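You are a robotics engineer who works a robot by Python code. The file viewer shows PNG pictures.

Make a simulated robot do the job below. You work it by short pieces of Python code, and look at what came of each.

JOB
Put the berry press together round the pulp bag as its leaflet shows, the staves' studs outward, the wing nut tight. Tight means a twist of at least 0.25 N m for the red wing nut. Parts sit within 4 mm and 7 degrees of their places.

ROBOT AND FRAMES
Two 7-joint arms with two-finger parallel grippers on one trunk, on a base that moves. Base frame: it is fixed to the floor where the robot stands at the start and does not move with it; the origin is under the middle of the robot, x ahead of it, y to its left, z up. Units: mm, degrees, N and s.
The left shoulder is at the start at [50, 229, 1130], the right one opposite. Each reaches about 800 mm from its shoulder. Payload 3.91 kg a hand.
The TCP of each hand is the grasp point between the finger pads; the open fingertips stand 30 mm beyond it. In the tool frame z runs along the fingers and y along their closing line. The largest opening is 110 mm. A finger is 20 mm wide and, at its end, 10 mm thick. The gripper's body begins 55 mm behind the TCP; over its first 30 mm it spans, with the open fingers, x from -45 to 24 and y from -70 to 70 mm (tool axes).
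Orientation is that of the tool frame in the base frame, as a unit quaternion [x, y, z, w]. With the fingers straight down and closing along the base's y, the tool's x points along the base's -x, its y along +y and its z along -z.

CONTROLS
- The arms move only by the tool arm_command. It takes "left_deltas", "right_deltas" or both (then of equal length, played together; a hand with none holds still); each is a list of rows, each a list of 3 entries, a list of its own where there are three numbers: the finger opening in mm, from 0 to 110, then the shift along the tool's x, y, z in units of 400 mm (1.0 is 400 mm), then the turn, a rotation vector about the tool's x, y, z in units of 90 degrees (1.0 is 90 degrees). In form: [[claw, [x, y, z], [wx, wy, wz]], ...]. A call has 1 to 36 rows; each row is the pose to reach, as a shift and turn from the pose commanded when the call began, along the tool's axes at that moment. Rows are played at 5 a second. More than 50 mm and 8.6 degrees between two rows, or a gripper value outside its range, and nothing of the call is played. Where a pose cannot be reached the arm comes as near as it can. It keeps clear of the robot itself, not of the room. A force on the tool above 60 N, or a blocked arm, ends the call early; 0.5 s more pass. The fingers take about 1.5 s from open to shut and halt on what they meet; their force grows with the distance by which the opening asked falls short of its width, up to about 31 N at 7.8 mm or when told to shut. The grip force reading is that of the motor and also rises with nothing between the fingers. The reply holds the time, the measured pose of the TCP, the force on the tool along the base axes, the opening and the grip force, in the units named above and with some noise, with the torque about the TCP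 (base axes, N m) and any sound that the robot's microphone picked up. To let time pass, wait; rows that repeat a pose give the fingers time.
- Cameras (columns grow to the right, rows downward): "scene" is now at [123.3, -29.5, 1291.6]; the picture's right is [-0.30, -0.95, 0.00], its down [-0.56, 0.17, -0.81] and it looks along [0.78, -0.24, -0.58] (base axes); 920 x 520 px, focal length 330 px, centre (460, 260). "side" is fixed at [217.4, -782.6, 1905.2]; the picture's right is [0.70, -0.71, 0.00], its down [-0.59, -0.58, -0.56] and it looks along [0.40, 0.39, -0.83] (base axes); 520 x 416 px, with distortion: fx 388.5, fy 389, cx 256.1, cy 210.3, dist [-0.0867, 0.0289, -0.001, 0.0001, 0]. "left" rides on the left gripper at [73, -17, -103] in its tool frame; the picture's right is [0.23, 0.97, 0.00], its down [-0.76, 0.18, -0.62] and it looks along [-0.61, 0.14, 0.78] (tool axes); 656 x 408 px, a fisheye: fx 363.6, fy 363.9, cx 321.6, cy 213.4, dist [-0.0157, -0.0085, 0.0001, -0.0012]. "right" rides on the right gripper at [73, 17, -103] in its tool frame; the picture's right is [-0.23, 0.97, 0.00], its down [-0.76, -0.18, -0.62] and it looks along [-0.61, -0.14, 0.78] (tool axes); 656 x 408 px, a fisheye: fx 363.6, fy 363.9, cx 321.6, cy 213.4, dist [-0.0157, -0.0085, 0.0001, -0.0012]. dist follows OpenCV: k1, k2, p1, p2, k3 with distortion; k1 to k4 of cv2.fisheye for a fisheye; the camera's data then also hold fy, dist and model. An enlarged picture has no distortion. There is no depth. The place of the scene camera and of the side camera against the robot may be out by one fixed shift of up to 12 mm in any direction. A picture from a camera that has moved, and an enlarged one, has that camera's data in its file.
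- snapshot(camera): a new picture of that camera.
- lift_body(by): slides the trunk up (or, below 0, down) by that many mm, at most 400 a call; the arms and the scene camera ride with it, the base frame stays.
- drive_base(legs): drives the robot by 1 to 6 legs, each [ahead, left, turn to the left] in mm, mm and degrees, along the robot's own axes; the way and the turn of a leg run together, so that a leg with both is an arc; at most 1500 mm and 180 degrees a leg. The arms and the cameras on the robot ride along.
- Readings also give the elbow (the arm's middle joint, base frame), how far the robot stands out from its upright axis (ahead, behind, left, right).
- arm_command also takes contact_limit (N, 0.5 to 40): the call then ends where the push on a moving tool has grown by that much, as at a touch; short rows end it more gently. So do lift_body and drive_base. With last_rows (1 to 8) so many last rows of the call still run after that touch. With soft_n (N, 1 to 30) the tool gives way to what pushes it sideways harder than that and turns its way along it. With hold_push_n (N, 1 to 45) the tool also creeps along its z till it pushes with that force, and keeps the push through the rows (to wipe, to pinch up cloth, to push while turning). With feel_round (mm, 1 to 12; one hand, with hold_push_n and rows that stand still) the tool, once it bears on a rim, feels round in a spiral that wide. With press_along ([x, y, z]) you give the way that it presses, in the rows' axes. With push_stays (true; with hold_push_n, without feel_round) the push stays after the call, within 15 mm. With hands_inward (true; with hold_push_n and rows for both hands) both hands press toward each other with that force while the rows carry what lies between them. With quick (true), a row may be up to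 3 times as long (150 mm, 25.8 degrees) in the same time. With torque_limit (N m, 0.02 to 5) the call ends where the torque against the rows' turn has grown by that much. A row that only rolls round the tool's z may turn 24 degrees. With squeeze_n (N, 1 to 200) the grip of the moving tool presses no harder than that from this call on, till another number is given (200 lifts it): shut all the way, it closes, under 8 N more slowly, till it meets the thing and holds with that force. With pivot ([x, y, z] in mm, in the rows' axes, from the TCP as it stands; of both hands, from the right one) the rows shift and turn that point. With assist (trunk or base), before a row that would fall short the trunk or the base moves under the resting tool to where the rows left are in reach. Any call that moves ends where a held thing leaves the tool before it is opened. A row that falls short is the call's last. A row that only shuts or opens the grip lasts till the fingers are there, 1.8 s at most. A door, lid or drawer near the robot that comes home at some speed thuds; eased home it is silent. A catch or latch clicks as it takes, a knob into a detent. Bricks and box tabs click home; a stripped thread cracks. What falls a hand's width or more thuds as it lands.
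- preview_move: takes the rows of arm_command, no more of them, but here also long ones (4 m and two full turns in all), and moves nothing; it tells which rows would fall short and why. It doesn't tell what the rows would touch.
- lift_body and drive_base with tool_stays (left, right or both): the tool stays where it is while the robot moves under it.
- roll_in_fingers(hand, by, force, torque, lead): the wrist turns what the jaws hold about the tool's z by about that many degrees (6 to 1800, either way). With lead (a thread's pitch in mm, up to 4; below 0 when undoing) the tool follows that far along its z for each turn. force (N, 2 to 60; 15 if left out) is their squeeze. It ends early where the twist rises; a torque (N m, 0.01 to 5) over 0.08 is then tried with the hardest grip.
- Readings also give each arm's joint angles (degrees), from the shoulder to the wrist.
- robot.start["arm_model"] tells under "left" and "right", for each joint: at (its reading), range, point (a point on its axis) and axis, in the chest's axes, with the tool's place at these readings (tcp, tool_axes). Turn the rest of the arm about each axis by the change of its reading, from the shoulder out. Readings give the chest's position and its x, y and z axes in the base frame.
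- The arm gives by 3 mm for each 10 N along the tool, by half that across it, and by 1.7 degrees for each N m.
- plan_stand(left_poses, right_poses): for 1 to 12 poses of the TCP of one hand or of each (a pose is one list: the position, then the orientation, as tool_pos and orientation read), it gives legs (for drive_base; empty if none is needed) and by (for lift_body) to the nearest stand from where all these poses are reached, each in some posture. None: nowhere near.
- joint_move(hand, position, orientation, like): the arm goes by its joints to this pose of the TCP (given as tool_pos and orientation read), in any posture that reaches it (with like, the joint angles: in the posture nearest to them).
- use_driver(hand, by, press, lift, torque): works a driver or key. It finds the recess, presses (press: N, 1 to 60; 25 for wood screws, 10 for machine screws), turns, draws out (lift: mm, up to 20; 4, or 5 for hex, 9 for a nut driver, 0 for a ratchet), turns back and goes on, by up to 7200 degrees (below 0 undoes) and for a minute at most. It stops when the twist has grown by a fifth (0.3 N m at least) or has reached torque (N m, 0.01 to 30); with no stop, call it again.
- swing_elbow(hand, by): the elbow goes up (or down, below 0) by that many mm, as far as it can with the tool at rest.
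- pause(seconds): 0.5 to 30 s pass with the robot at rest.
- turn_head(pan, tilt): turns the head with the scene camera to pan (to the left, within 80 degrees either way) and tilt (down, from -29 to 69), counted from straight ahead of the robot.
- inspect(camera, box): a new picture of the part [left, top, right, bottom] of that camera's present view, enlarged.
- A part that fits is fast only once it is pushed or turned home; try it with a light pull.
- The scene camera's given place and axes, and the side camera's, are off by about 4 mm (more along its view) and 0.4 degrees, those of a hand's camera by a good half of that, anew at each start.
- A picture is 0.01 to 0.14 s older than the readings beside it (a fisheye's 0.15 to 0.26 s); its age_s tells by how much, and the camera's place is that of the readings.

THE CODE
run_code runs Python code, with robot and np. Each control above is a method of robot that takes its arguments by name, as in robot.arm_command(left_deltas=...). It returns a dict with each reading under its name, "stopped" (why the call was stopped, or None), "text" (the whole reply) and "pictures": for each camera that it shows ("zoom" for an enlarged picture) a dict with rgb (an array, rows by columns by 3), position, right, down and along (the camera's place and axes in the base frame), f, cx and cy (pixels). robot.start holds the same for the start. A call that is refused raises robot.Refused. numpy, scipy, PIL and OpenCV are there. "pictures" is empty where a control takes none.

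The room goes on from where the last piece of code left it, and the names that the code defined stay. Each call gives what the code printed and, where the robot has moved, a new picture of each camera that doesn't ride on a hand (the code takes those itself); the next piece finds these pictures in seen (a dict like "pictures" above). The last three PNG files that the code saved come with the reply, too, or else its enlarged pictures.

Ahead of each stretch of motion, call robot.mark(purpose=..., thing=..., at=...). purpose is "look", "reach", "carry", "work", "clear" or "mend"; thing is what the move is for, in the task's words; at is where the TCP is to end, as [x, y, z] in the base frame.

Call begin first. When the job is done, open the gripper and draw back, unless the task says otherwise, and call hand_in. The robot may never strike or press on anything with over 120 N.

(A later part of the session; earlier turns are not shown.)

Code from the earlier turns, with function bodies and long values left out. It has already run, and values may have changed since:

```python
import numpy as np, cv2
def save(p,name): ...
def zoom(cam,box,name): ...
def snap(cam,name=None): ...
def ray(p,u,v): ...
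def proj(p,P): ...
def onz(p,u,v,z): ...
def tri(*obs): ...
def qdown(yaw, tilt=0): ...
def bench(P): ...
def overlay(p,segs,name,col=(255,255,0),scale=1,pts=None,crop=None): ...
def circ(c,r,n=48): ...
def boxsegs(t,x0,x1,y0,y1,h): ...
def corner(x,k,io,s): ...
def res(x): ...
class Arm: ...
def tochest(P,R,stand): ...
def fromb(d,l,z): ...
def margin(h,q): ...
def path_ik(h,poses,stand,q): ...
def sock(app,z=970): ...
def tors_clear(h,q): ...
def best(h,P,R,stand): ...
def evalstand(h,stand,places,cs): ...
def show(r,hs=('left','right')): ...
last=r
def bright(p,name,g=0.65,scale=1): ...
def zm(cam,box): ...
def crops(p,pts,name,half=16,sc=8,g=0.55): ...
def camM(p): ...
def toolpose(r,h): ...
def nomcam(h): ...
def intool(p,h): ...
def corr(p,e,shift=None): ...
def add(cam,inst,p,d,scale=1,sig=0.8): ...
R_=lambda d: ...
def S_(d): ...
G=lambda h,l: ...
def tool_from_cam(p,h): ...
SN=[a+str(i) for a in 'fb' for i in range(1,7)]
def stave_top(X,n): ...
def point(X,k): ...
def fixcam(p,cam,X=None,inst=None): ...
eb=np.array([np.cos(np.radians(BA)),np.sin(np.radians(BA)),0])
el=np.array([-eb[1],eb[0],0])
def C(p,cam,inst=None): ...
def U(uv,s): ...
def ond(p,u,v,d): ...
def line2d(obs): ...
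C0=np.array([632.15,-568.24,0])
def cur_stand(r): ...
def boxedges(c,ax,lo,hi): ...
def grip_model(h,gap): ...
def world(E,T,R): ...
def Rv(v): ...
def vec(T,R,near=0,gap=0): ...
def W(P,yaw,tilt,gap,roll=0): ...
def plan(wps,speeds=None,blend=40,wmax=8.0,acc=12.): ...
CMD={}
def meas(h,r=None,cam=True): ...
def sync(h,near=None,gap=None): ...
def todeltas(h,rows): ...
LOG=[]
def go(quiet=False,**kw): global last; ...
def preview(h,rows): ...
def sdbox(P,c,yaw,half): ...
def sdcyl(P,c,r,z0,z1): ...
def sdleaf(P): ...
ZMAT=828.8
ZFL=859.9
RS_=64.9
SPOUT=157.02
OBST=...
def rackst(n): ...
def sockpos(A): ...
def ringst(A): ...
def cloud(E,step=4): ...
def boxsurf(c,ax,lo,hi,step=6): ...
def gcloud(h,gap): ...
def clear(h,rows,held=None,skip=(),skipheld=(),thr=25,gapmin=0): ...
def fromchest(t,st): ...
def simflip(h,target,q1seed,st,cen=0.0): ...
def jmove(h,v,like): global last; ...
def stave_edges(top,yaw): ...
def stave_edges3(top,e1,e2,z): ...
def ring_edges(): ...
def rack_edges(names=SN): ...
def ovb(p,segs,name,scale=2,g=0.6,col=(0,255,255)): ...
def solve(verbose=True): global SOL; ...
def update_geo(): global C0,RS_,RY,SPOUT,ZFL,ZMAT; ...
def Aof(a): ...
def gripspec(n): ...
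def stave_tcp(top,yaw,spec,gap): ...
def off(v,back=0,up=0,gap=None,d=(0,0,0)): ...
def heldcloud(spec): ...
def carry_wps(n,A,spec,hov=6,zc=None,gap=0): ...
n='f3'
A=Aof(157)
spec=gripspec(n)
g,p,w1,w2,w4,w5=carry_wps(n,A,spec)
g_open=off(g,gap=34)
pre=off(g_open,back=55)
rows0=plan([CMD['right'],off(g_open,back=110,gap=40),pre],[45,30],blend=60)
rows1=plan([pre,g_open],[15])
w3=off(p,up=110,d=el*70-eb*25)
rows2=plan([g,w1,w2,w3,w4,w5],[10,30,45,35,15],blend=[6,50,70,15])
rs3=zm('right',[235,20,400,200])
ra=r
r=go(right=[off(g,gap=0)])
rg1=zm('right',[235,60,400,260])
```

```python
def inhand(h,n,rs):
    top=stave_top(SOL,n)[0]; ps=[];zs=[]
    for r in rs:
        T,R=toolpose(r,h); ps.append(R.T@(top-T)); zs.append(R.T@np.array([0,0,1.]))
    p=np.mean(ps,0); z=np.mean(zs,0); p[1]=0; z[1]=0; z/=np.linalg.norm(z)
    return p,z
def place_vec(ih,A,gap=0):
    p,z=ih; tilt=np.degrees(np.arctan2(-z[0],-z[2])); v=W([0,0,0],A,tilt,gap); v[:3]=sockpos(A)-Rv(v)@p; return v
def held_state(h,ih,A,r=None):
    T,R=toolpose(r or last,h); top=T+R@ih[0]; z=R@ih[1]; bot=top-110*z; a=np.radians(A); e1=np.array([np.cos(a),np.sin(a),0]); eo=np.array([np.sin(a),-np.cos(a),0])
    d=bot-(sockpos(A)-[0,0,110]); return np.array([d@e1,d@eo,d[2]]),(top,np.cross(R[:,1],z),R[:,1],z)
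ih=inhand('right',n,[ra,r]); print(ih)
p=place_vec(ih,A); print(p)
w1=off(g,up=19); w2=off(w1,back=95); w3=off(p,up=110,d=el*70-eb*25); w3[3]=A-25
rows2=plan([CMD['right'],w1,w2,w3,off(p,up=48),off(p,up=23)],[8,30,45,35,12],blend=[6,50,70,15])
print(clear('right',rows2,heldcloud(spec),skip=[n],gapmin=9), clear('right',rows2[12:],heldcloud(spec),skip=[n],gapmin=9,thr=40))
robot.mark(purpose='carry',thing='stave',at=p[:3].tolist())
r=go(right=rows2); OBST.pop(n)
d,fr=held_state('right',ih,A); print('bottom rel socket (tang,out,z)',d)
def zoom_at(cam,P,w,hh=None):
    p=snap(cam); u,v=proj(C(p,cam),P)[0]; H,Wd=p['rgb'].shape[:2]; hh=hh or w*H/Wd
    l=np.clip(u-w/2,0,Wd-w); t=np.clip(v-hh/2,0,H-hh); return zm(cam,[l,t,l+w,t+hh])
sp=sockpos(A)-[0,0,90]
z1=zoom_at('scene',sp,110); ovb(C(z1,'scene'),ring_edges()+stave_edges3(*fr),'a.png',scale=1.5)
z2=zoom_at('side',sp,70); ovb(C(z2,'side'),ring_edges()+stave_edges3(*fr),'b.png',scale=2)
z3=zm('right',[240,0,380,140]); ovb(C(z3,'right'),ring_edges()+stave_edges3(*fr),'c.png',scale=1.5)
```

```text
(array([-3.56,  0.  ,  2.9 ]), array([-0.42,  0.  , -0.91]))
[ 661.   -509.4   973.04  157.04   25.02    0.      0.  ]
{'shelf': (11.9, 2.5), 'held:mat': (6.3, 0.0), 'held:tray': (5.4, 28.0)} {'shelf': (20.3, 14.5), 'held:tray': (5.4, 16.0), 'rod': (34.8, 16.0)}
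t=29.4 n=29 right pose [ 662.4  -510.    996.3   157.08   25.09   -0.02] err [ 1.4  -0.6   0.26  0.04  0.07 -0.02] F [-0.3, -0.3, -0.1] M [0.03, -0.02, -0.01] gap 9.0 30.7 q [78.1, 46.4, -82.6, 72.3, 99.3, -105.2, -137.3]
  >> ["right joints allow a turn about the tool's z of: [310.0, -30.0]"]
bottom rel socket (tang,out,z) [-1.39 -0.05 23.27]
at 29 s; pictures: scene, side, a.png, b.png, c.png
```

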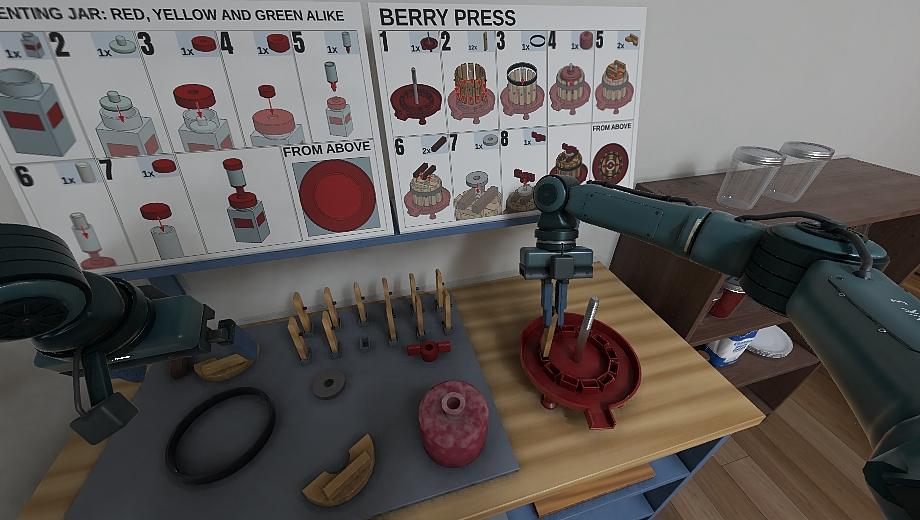

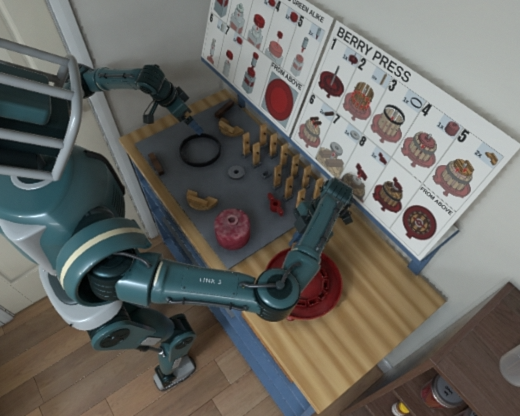

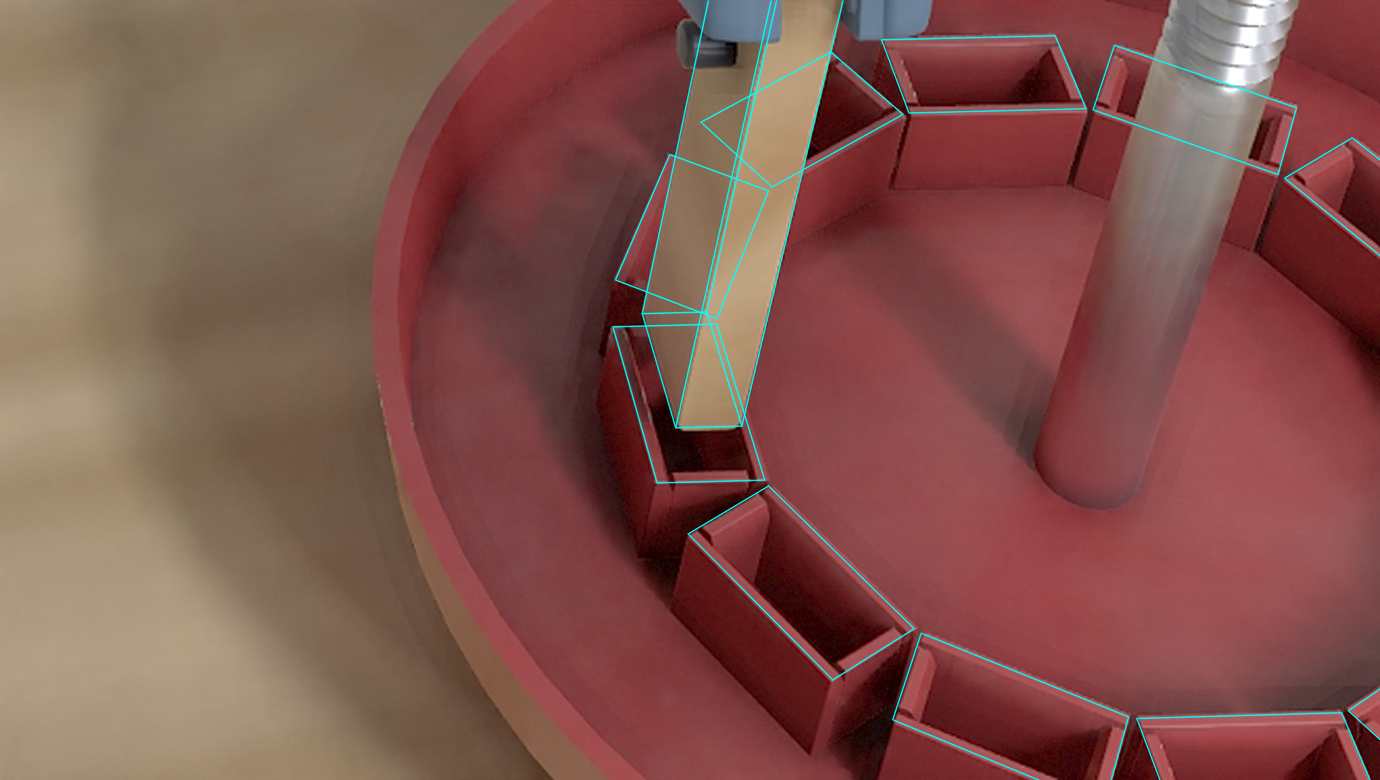

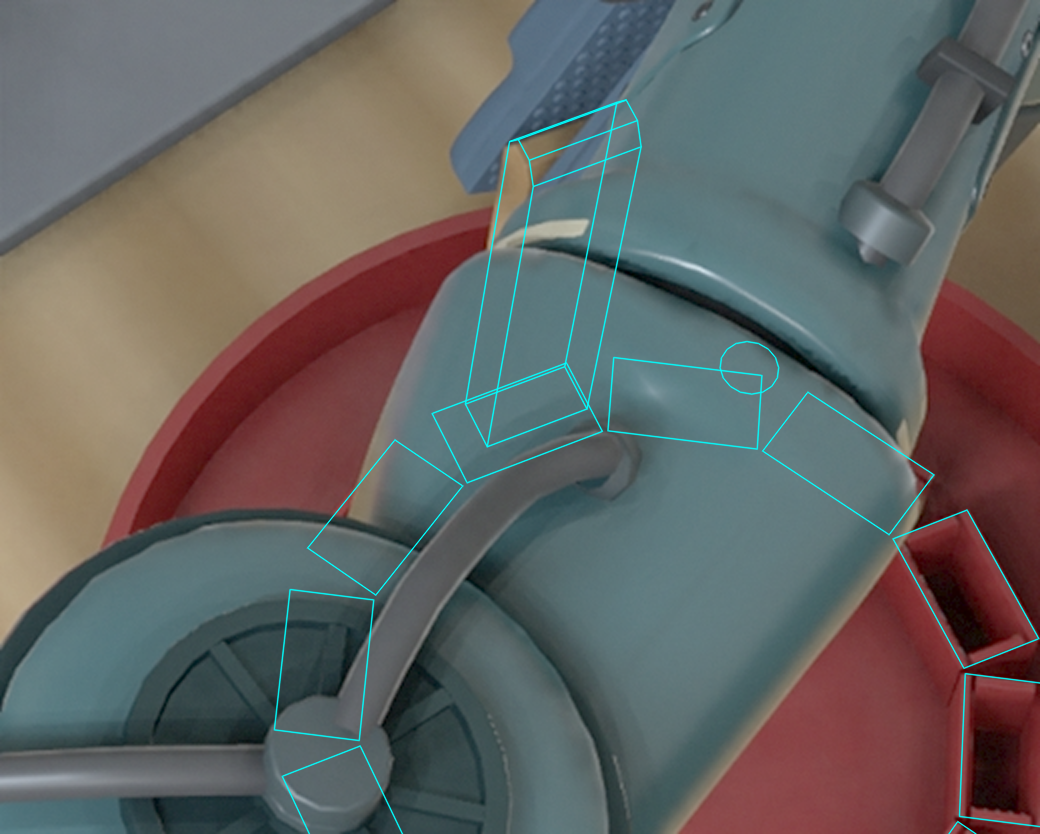

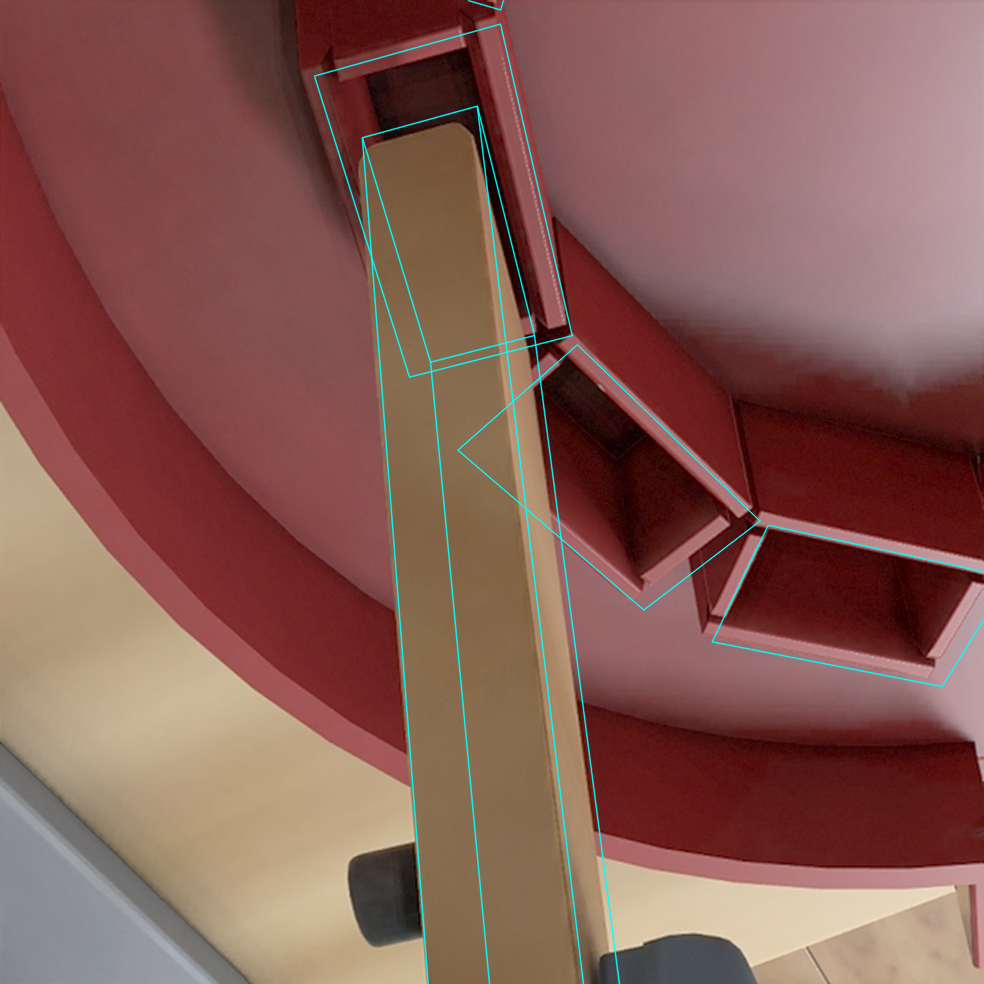

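```python
def eo_(A): a=np.radians(A); return np.array([np.sin(a),-np.cos(a),0])
def e1_(A): a=np.radians(A); return np.array([np.cos(a),np.sin(a),0])
def descend(h,A,dt=0,dr=0,total=24.0,lim=5):
    v0=CMD[h].copy(); zs=np.array([3,7,11,15,18.5,21,22.8,24])*total/24
    rows=[off(v0,up=-z,d=(e1_(A)*dt+eo_(A)*dr)*min(1,z/3)) for z in zs]
    return go(**{h:rows},contact_limit=lim)
r=descend('right',A,0.3,0.2)
d,fr=held_state('right',ih,A); print('bottom rel socket (tang,out,z)',d)
z1=zoom_at('scene',sp,110); ovb(C(z1,'scene'),ring_edges()+stave_edges3(*fr),'a.png',scale=1.2)
```

```text
t=31.3 n=8 right pose [ 660.6  -507.7   971.6   157.07   25.2    -0.05] err [-0.2   1.4  -0.44  0.03  0.18 -0.05] F [-0.8, 0.1, 0.6] M [-0.05, 0.0, 0.01] gap 9.0 31.0 q [75.6, 45.8, -82.9, 71.2, 98.1, -102.8, -138.4]
  >> ["right joints allow a turn about the tool's z of: [310.0, -30.0]"]
bottom rel socket (tang,out,z) [ 1.38  1.32 -1.42]
at 31 s; pictures: scene, side, a.png
```

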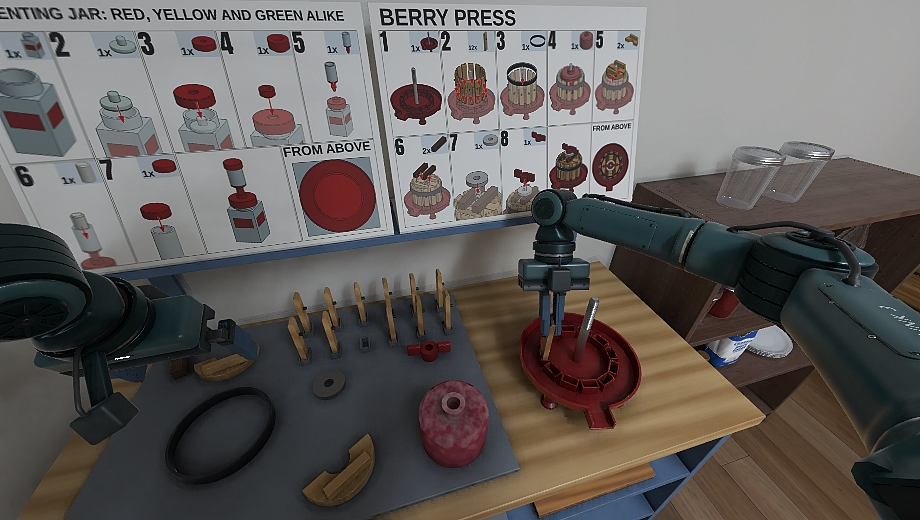

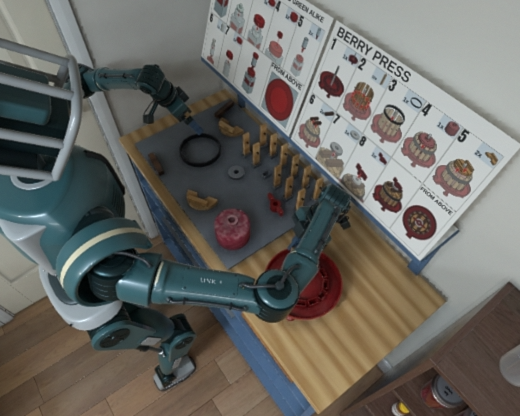

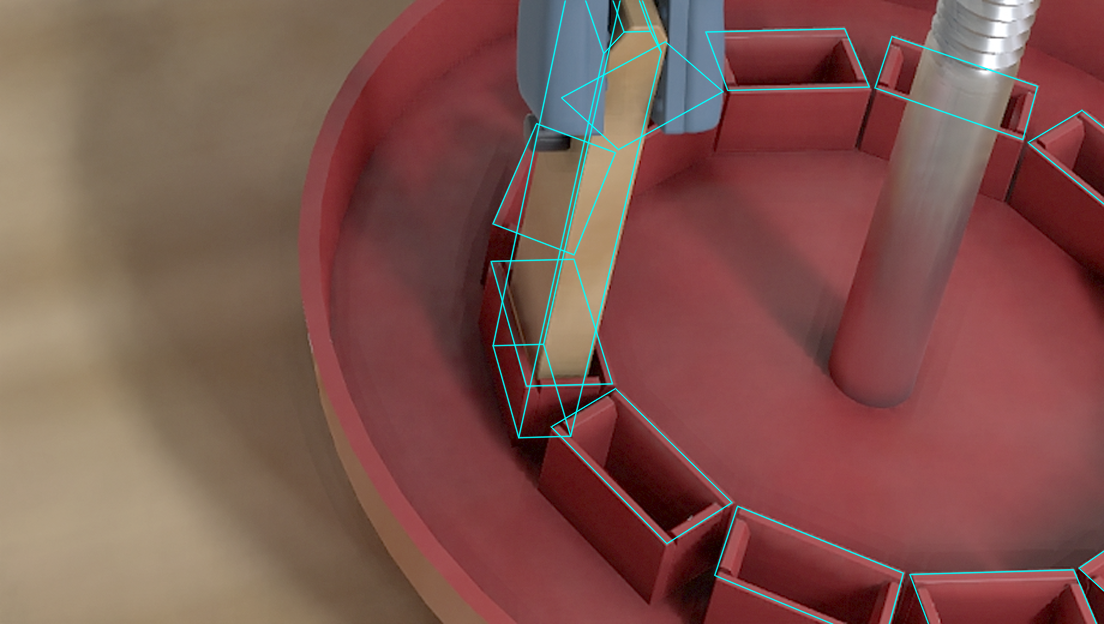

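```python
v0=CMD['right'].copy()
r=go(right=[off(v0,up=-z) for z in (0.8,1.6,2.4,3.2,4.0,4.8)],contact_limit=3)
d,fr=held_state('right',ih,A); print('bottom rel socket (tang,out,z)',d)
```

```text
t=32.5 n=6 right pose [ 660.5  -507.6   971.6   157.05   25.07   -0.14] err [0. 0. 0. 0. 0. 0.] F [-0.3, -0.7, 0.3] M [-0.05, 0.03, 0.02] gap 9.0 30.8 q [75.6, 45.8, -82.8, 71.3, 98.0, -102.8, -138.3]
  >> ["right joints allow a turn about the tool's z of: [310.0, -30.0]", "stopped in row 4 (right hand): the force on the tool changed by as much as was asked; the commanded pose now lies on the row's line, as far along as the tool got"]
bottom rel socket (tang,out,z) [ 1.25  1.21 -1.44]
at 32 s; pictures: scene, side
```

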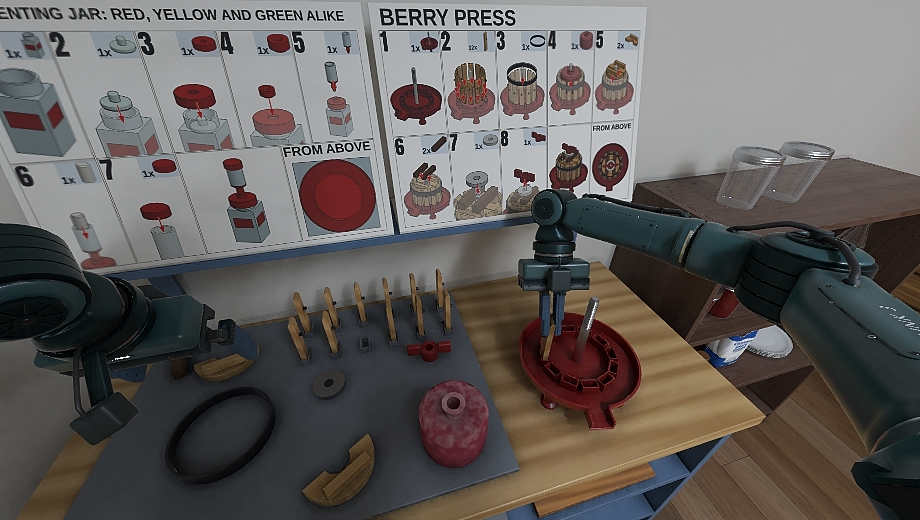

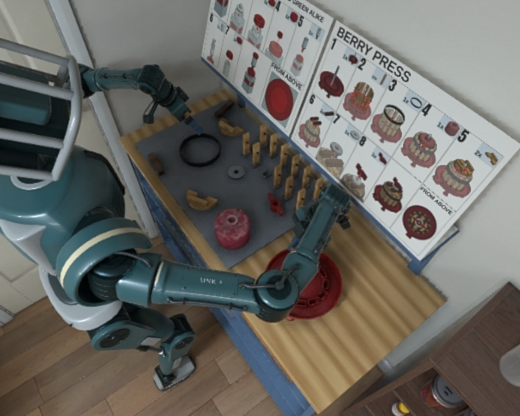

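```python
CMD['right']=v0.copy(); CMD['right'][2]=971.7
ZFL-=1.2
def go(quiet=False,**kw):
    global last
    rows={h:np.array(kw.pop(h)) for h in ('left','right') if h in kw}
    n=max(len(v) for v in rows.values())
    rows={h:np.vstack([v]+[v[-1:]]*(n-len(v))) for h,v in rows.items()}
    parts=int(np.ceil(n/36))
    for idx in np.array_split(np.arange(n),parts):
        start={h:CMD[h].copy() for h in rows}
        r=robot.arm_command(**{h+'_deltas':todeltas(h,v[idx]) for h,v in rows.items()},**kw); last=r; LOG.append(r)
        for h,v in rows.items(): CMD[h]=v[idx[-1]].copy()
        if r['stopped']:
            for h,v in rows.items():
                if "row's line" in r['stopped']:
                    pl=np.vstack([start[h],v[idx]]); dense=np.vstack([np.linspace(a,b,40) for a,b in zip(pl[:-1],pl[1:])])
                    T,R=toolpose(r,h); m=vec(T,R,CMD[h][3])
                    CMD[h]=dense[np.argmin(np.linalg.norm(dense[:,:3]-T,axis=1)+np.linalg.norm(dense[:,3:6]-m[3:6],axis=1))].copy()
                else: sync(h)
            break
    if not quiet:
        for h in rows:
            T,R=toolpose(r,h); m=vec(T,R,CMD[h][3])
            print(f"t={r['time']} n={n} {h} pose",m[:6],'err',(m-CMD[h])[:6],'F',r[h+'_force'],'M',r[h+'_moment'],'gap',r[h+'_finger_gap'],r[h+'_grip_force'],'q',r[h+'_joint angles'])
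        ex=[l for l in r['text'].split('\n') if not any(l.startswith(k) for k in ('time','left_','right_','trunk travel','robot x','stands out','chest','head pan','stops so')) and 'joints allow' not in l]
        if ex: print('  >>',ex)
    return r
PLACED=[]
def placed(A): PLACED.append(A); OBST['r%d'%round(A)]=ringst(A)
def fetch_rows(h,n,vias,spec=None):
    spec=spec or gripspec(n); g=stave_tcp(stave_top(SOL,n)[0],RY,spec,30)
    v=CMD[h].copy(); v[6]=19
    wps=[v,off(v,up=42)]+[off(x,gap=30) for x in vias]+[off(g,back=85 if n[0]=='f' else 120),g]
    rows=plan(wps,[18]+[45]*(len(vias)+1)+[22],blend=[12]+[70]*len(vias)+[45])
    return g,rows
def release(h,gap=19):
    return go(**{h:[off(CMD[h],gap=gap)]},quiet=True)
placed(A)
n='f4'
via=off(p,up=100,d=el*70-eb*25); via[3]=A-30
g,rows=fetch_rows('right',n,[via])
print(len(rows),clear('right',rows),preview('right',rows))
```

```text
28 {'rod': (19.8, 0.0), 'r157': (4.3, 1.0), 'shelf': (19.7, 25.5), 'f4': (10.0, 27.0), 'f5': (24.9, 27.0)} every row is in reach
at 32 s; pictures: scene, side
```

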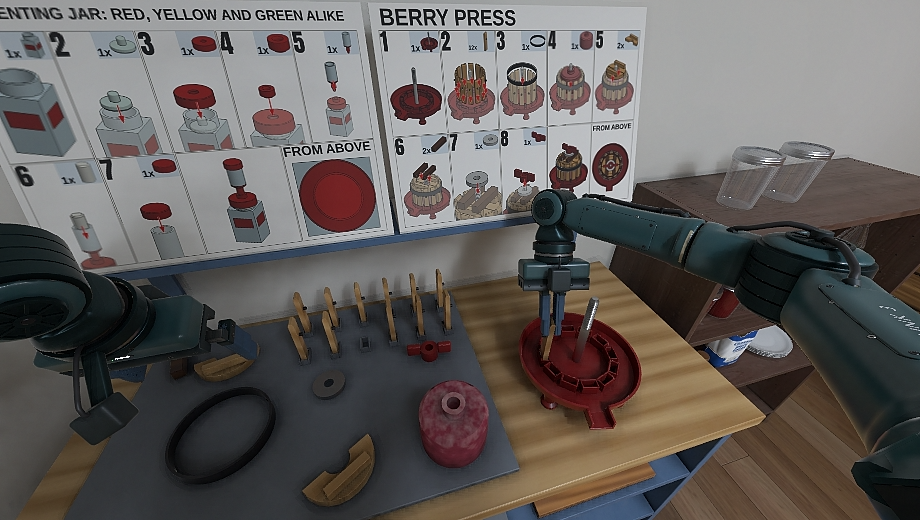

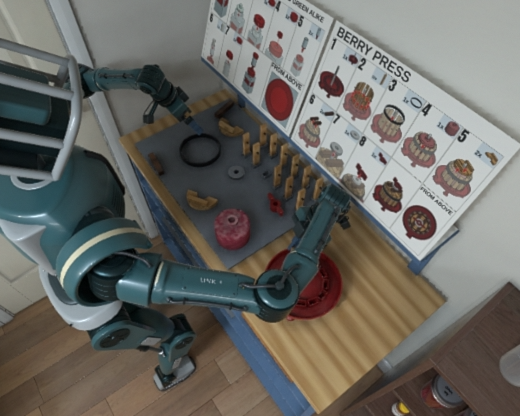

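```python
def fetch(h,n,g,rows):
    robot.mark(purpose='clear',thing='stave',at=off(CMD[h],up=40)[:3].tolist())
    r=release(h); print('released gap',r[h+'_finger_gap'])
    robot.mark(purpose='reach',thing='stave',at=g[:3].tolist())
    return grab(h,n,g,rows)
def grab(h,n,g,rows):
    ra=go(**{h:rows})
    if ra['stopped'] or np.linalg.norm(toolpose(ra,h)[0]-g[:3])>3: print('NOT THERE'); return None
    r=go(**{h:[off(g,gap=0)]})
    if not 7<r[h+'_finger_gap']<11: print('BAD GRIP'); return None
    return inhand(h,n,[ra,r])
def stave_img(h,name,extra=(),box=None):
    z=zm(h,box or ([235,60,400,260] if h=='right' else [243,60,408,260])); ovb(C(z,h),rack_edges([k for k in SN if k in OBST])+list(extra),name,scale=1.2); return z
ih=fetch('right',n,g,rows); print(ih)
stave_img('right','a.png')
z1=zoom_at('scene',np.r_[C0[:2],930],190); ovb(C(z1,'scene'),ring_edges()+stave_edges(sockpos(A),A),'b.png',scale=1.4)
```

```text
released gap 19.3
t=39.1 n=28 right pose [ 848.8  -260.8   943.5    -8.89   24.79    0.16] err [ 0.27  0.92  0.97  0.25 -0.21  0.16] F [0.3, 0.0, -0.5] M [0.0, 0.02, 0.0] gap 29.5 0.0 q [76.4, 8.7, -90.0, 60.3, 57.6, -67.8, 59.6]
t=39.8 n=1 right pose [ 848.8  -261.2   943.3    -8.86   24.8     0.28] err [ 0.27  0.52  0.77  0.28 -0.2   0.28] F [-0.2, -1.4, -0.2] M [-0.05, 0.01, -0.01] gap 8.8 30.8 q [76.4, 8.7, -90.0, 60.2, 57.6, -67.8, 59.6]
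(array([-3.67,  0.  ,  4.42]), array([-0.42,  0.  , -0.91]))
at 40 s; pictures: scene, side, a.png, b.png
```

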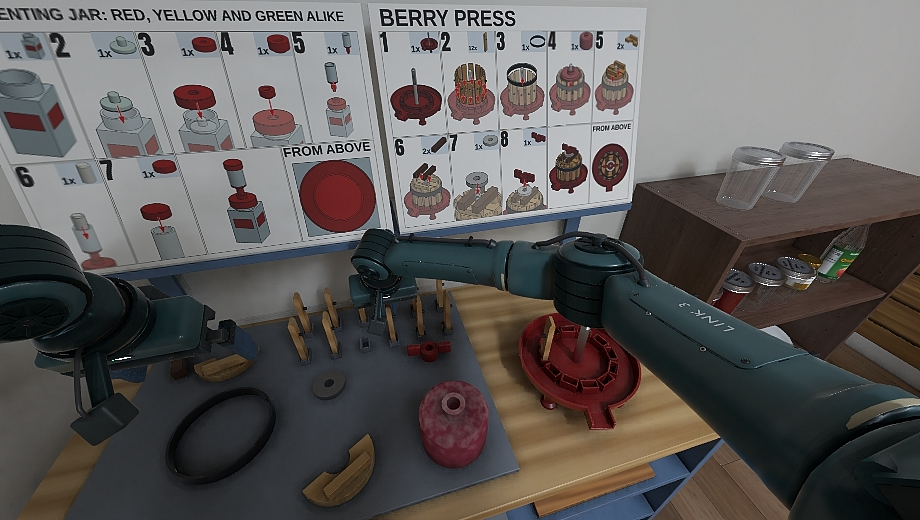

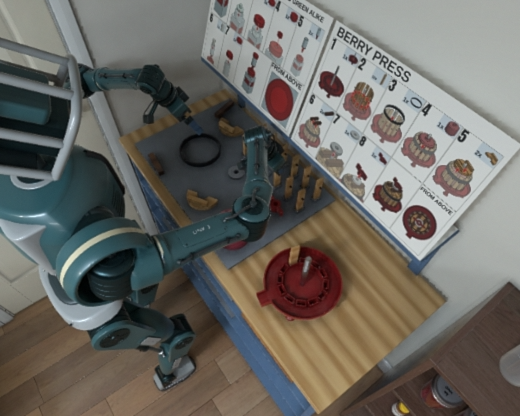

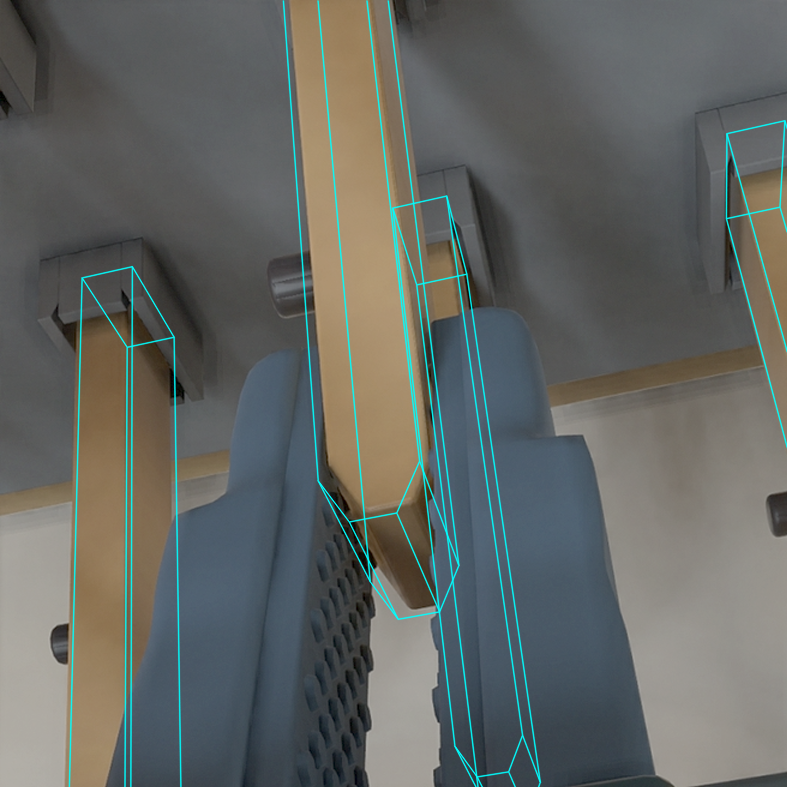

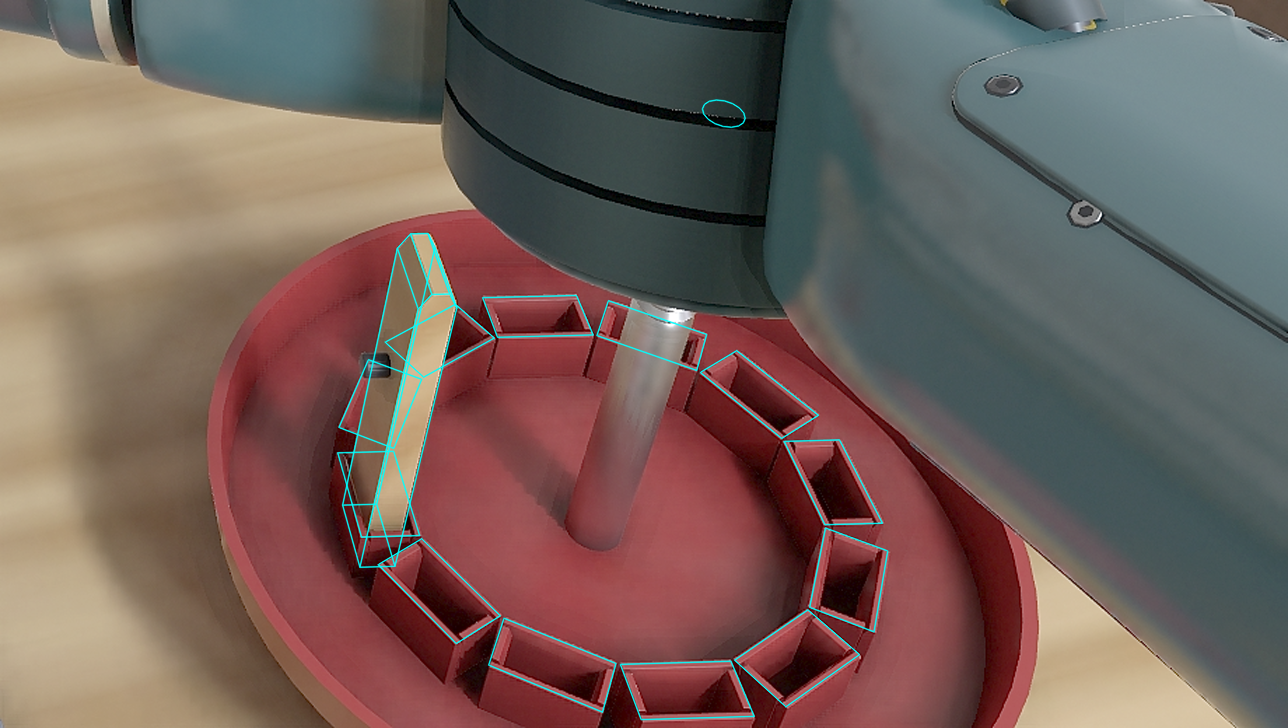

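```python
def carry_rows(h,n,ih,A,vias,spec=None):
    p=place_vec(ih,A); g=CMD[h].copy()
    w1=off(g,up=19); w2=off(w1,back=95 if n[0]=='f' else 135)
    V=[f(p) for f in vias]
    rows=plan([g,w1,w2]+V+[off(p,up=55),off(p,up=24)],[8,30]+[45]*len(V)+[35,12],blend=[6,50]+[60]*len(V)+[18])
    return p,rows
def via(up,out=0,tan=0,dyaw=0,d=(0,0,0)):
    def f(p):
        v=off(p,up=up,d=eo_(p[3])*out+e1_(p[3])*tan+np.array(d)); v[3]+=dyaw; return v
    return f
def hover_check(h,ih,A):
    d,fr=held_state(h,ih,A); print('bottom rel socket (tang,out,z)',d)
    sp=sockpos(A)-[0,0,90]
    z1=zoom_at('scene',sp,130); ovb(C(z1,'scene'),ring_edges()+stave_edges3(*fr),'a.png',scale=1.3)
    return d,fr
def carry(h,n,p,rows):
    robot.mark(purpose='carry',thing='stave',at=p[:3].tolist())
    r=go(**{h:rows}); OBST.pop(n); return r
def descend(h,A,dt=0,dr=0,zs=(3,7,11,15,18.5,21,22.6,23.8,25,26.2,27.4),lim=3):
    v0=CMD[h].copy()
    rows=[off(v0,up=-z,d=(e1_(A)*dt+eo_(A)*dr)) for z in zs]
    r=go(**{h:rows},contact_limit=lim); d,fr=held_state(h,ih,A); print('seated: bottom rel socket',d); return d
A=Aof(127); spec=gripspec(n)
p,rows=carry_rows('right',n,ih,A,[via(100,out=45,dyaw=-15,d=el*25-eb*20)])
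cl=clear('right',rows,heldcloud(spec),skip=[n],gapmin=9); pv=preview('right',rows); print(len(rows),cl,clear('right',rows[8:-4],heldcloud(spec),skip=[n],gapmin=9,thr=40),pv)
```

```text
26 {'shelf': (11.8, 2.5), 'held:mat': (6.1, 0.0), 'held:r157': (9.3, 22.0), 'r157': (5.6, 25.0), 'held:tray': (6.5, 25.0)} {'held:f5': (33.6, 0.0), 'held:r157': (19.6, 13.0)} every row is in reach
at 40 s; pictures: scene, side
```

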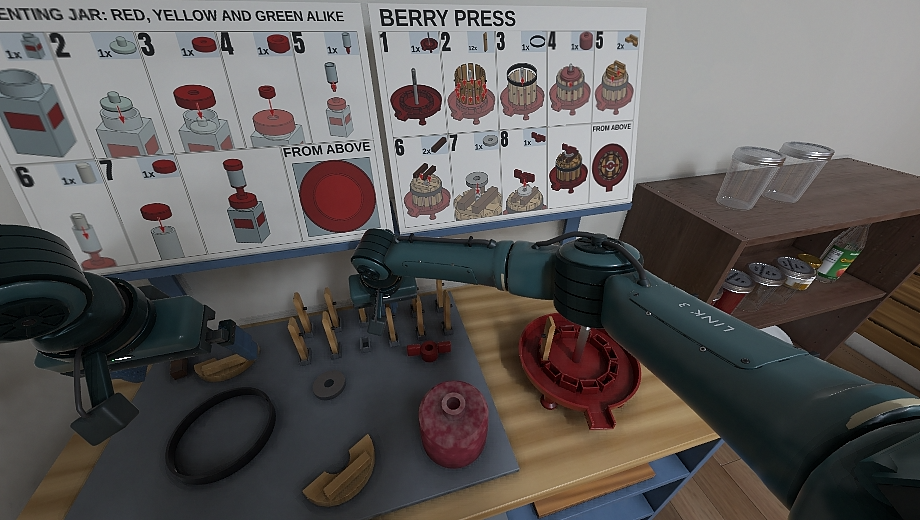

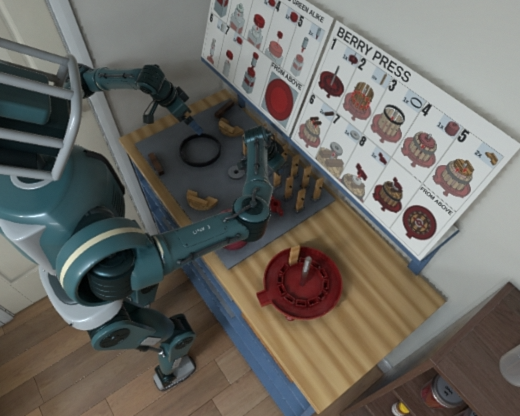

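```python
r=carry('right',n,p,rows)
d,fr=hover_check('right',ih,A)
z3=zm('right',[240,0,380,140]); ovb(C(z3,'right'),ring_edges()+stave_edges3(*fr),'b.png',scale=1.3)
```

```text
t=45.4 n=26 right pose [ 688.2  -533.3   997.4   126.74   24.9    -0.34] err [ 1.61 -0.77  0.21 -0.3   0.1  -0.34] F [0.5, 0.0, -0.6] M [0.04, -0.01, -0.01] gap 8.8 31.0 q [76.9, 48.3, -79.2, 65.0, 103.7, -99.2, -117.1]
bottom rel socket (tang,out,z) [-1.38  0.22 24.22]
at 45 s; pictures: scene, side, a.png, b.png
```

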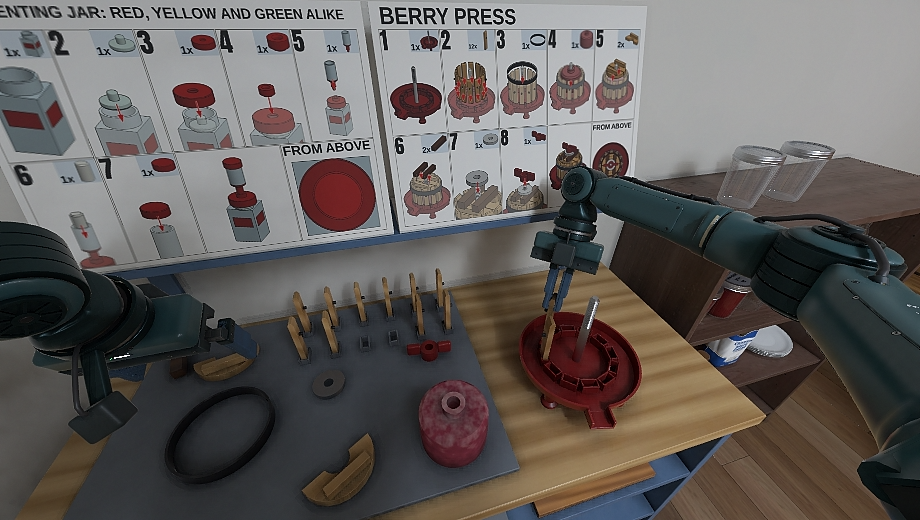

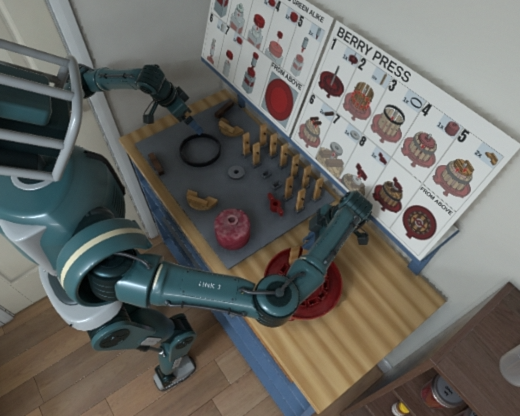

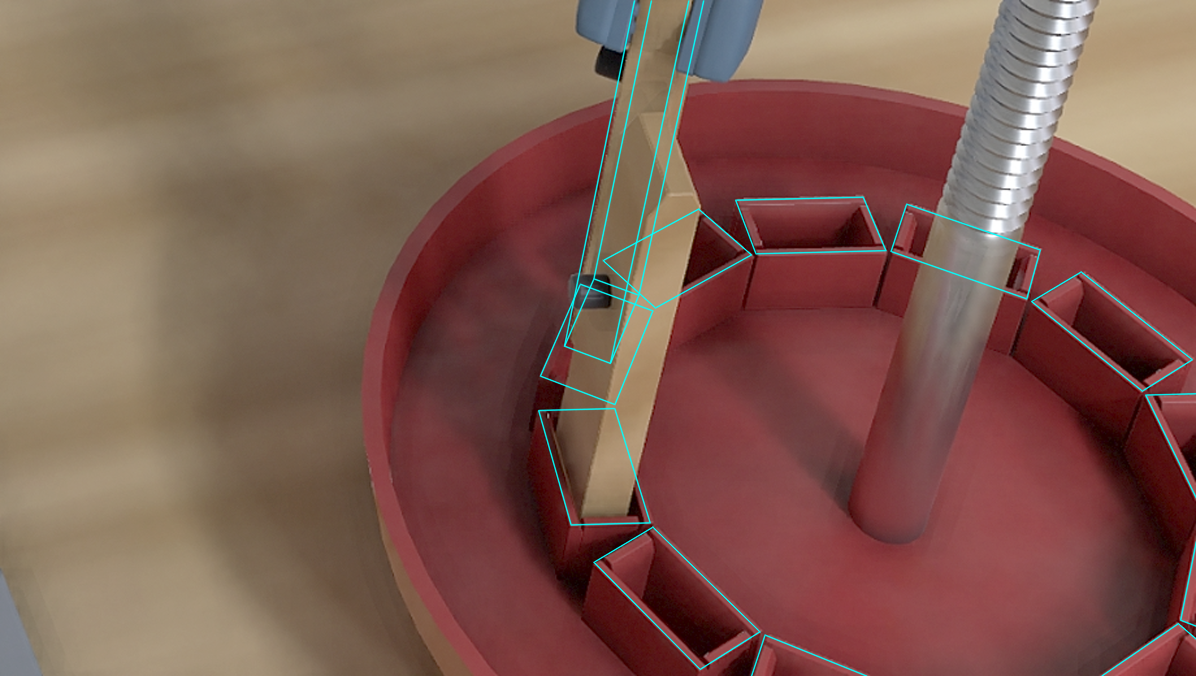

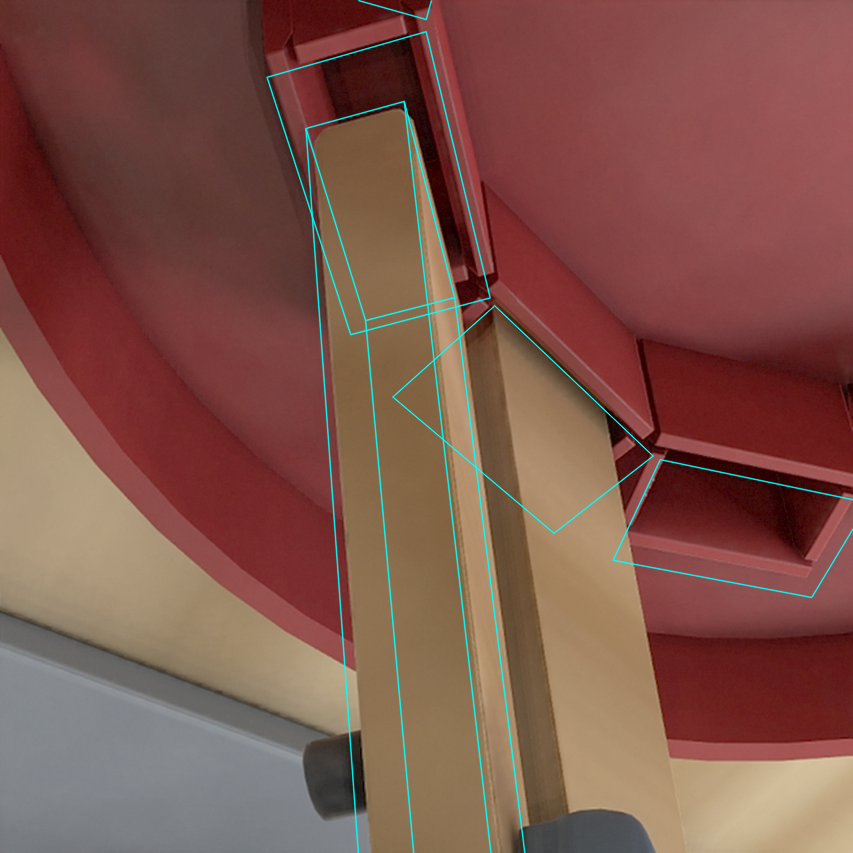

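```python
def held_state(h,ih,A,TR=None):
    T,R=TR or toolpose(last,h); top=T+R@ih[0]; z=R@ih[1]; bot=top-110*z
    d=bot-(sockpos(A)-[0,0,110]); return np.array([d@e1_(A),d@eo_(A),d[2]]),(top,np.cross(R[:,1],z),R[:,1],z)
print(held_state('right',ih,A,tool_from_cam(z3,'right'))[0], z3['age_s'])
rr=robot.inspect(camera='right',box=[240,0,380,140]); print(rr['text']); z4=rr['pictures']['zoom']
d,fr=held_state('right',ih,A,tool_from_cam(z4,'right')); print(d)
ovb(C(z4,'right'),ring_edges()+stave_edges3(*fr),'b.png',scale=1.3)
```

```text
[ 0.04 -0.35 24.17] 0.204
3.76 times; it has an f, cx and cy of its own
[ 0.04 -0.35 24.17]
at 45 s; pictures: b.png
```

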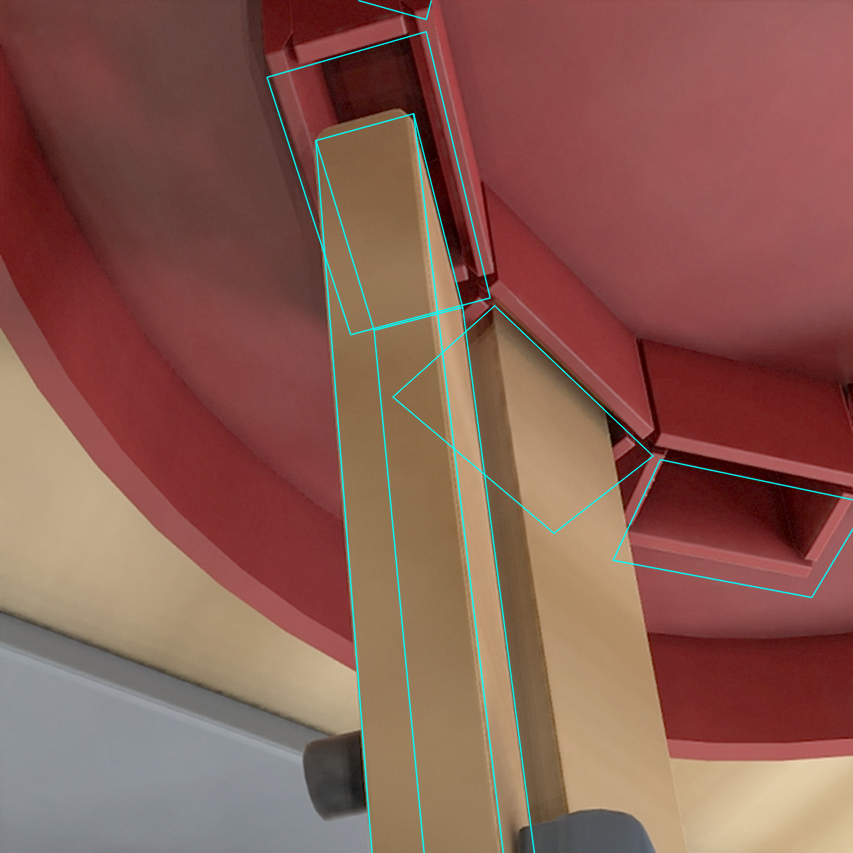

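```python
last=robot.pause(seconds=0.5); print(held_state('right',ih,A)[0])
z4=zm('right',[240,0,380,140])
d,fr=held_state('right',ih,A,tool_from_cam(z4,'right')); print(d)
ovb(C(z4,'right'),ring_edges()+stave_edges3(*fr),'b.png',scale=1.3)
```

```text
[-1.35  0.61 24.42]
[ 0.03 -0.08 24.3 ]
at 46 s; pictures: scene, side, b.png
```

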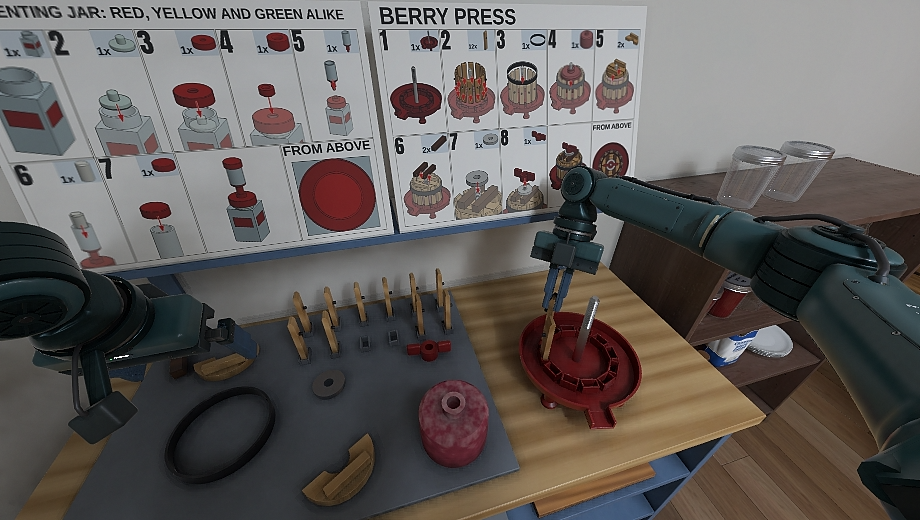

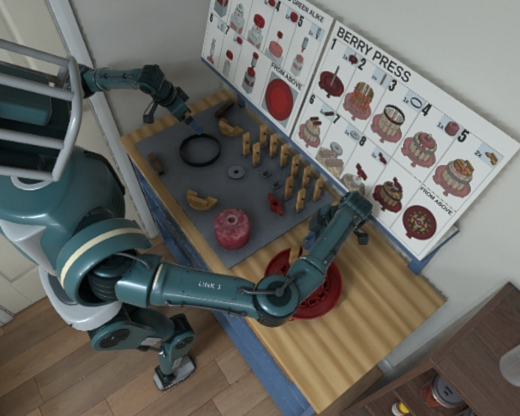

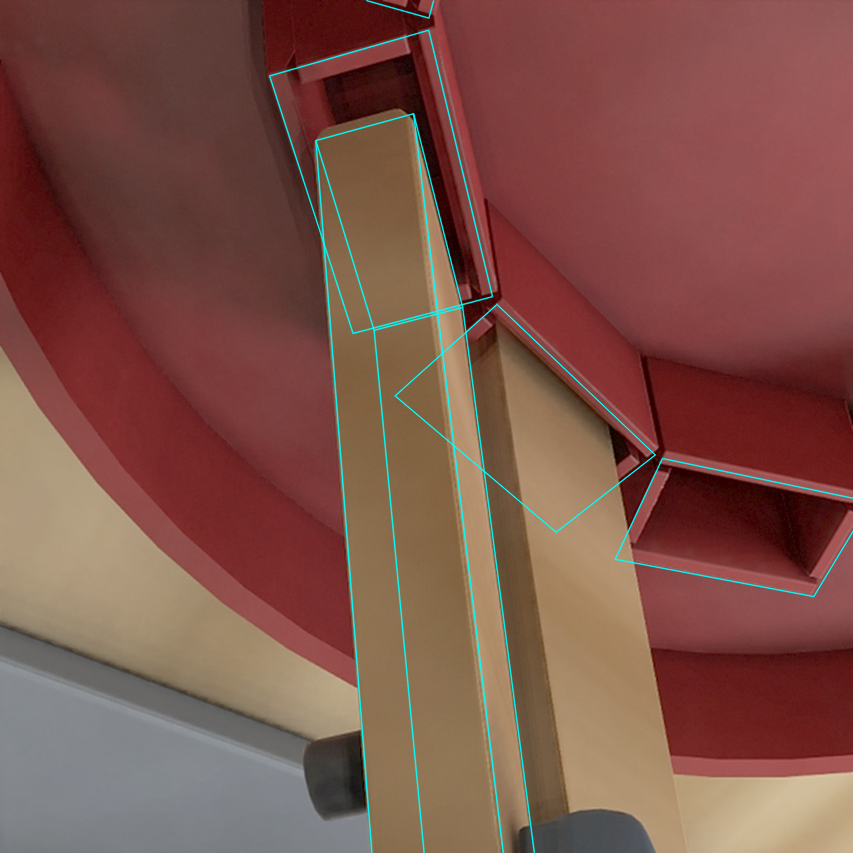

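```python
def TP(h): return tool_from_cam(snap(h),h)
def inhand(h,n,rs=None):
    top=stave_top(SOL,n)[0]; T,R=TP(h); p=R.T@(top-T); z=R.T@np.array([0,0,1.]); print('grip off-centre',round(p[1],2)); p[1]=0; z[1]=0; z/=np.linalg.norm(z); return p,z
def held_state(h,ih,A,TR=None):
    T,R=TR or TP(h); top=T+R@ih[0]; z=R@ih[1]; bot=top-110*z
    d=bot-(sockpos(A)-[0,0,110]); return np.array([d@e1_(A),d@eo_(A),d[2]]),(top,np.cross(R[:,1],z),R[:,1],z)
d=descend('right',A,0,0.1)
if d[2]<2:
    placed(A); n='f5'
    g,rows=fetch_rows('right',n,[via(85,out=20,dyaw=-25,d=el*40-eb*15)(p)])
    print(len(rows),clear('right',rows),preview('right',rows))
```

```text
t=48.6 n=11 right pose [ 687.7  -531.6   972.2   126.67   24.84   -0.2 ] err [ 1.03  0.87  0.01 -0.37  0.04 -0.2 ] F [-0.3, 0.3, 0.4] M [0.01, -0.02, 0.05] gap 8.8 31.1 q [74.3, 47.7, -79.3, 63.9, 102.7, -96.7, -118.4]
  >> ["stopped in row 11 (right hand): the force on the tool changed by as much as was asked; the commanded pose now lies on the row's line, as far along as the tool got"]
seated: bottom rel socket [ 0.05 -1.02 -0.93]
24 {'rod': (20.7, 0.0), 'r157': (4.4, 0.0), 'r127': (4.4, 1.0), 'shelf': (19.8, 20.5), 'f5': (10.0, 23.0), 'f6': (25.0, 23.0)} every row is in reach
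at 49 s; pictures: scene, side
```

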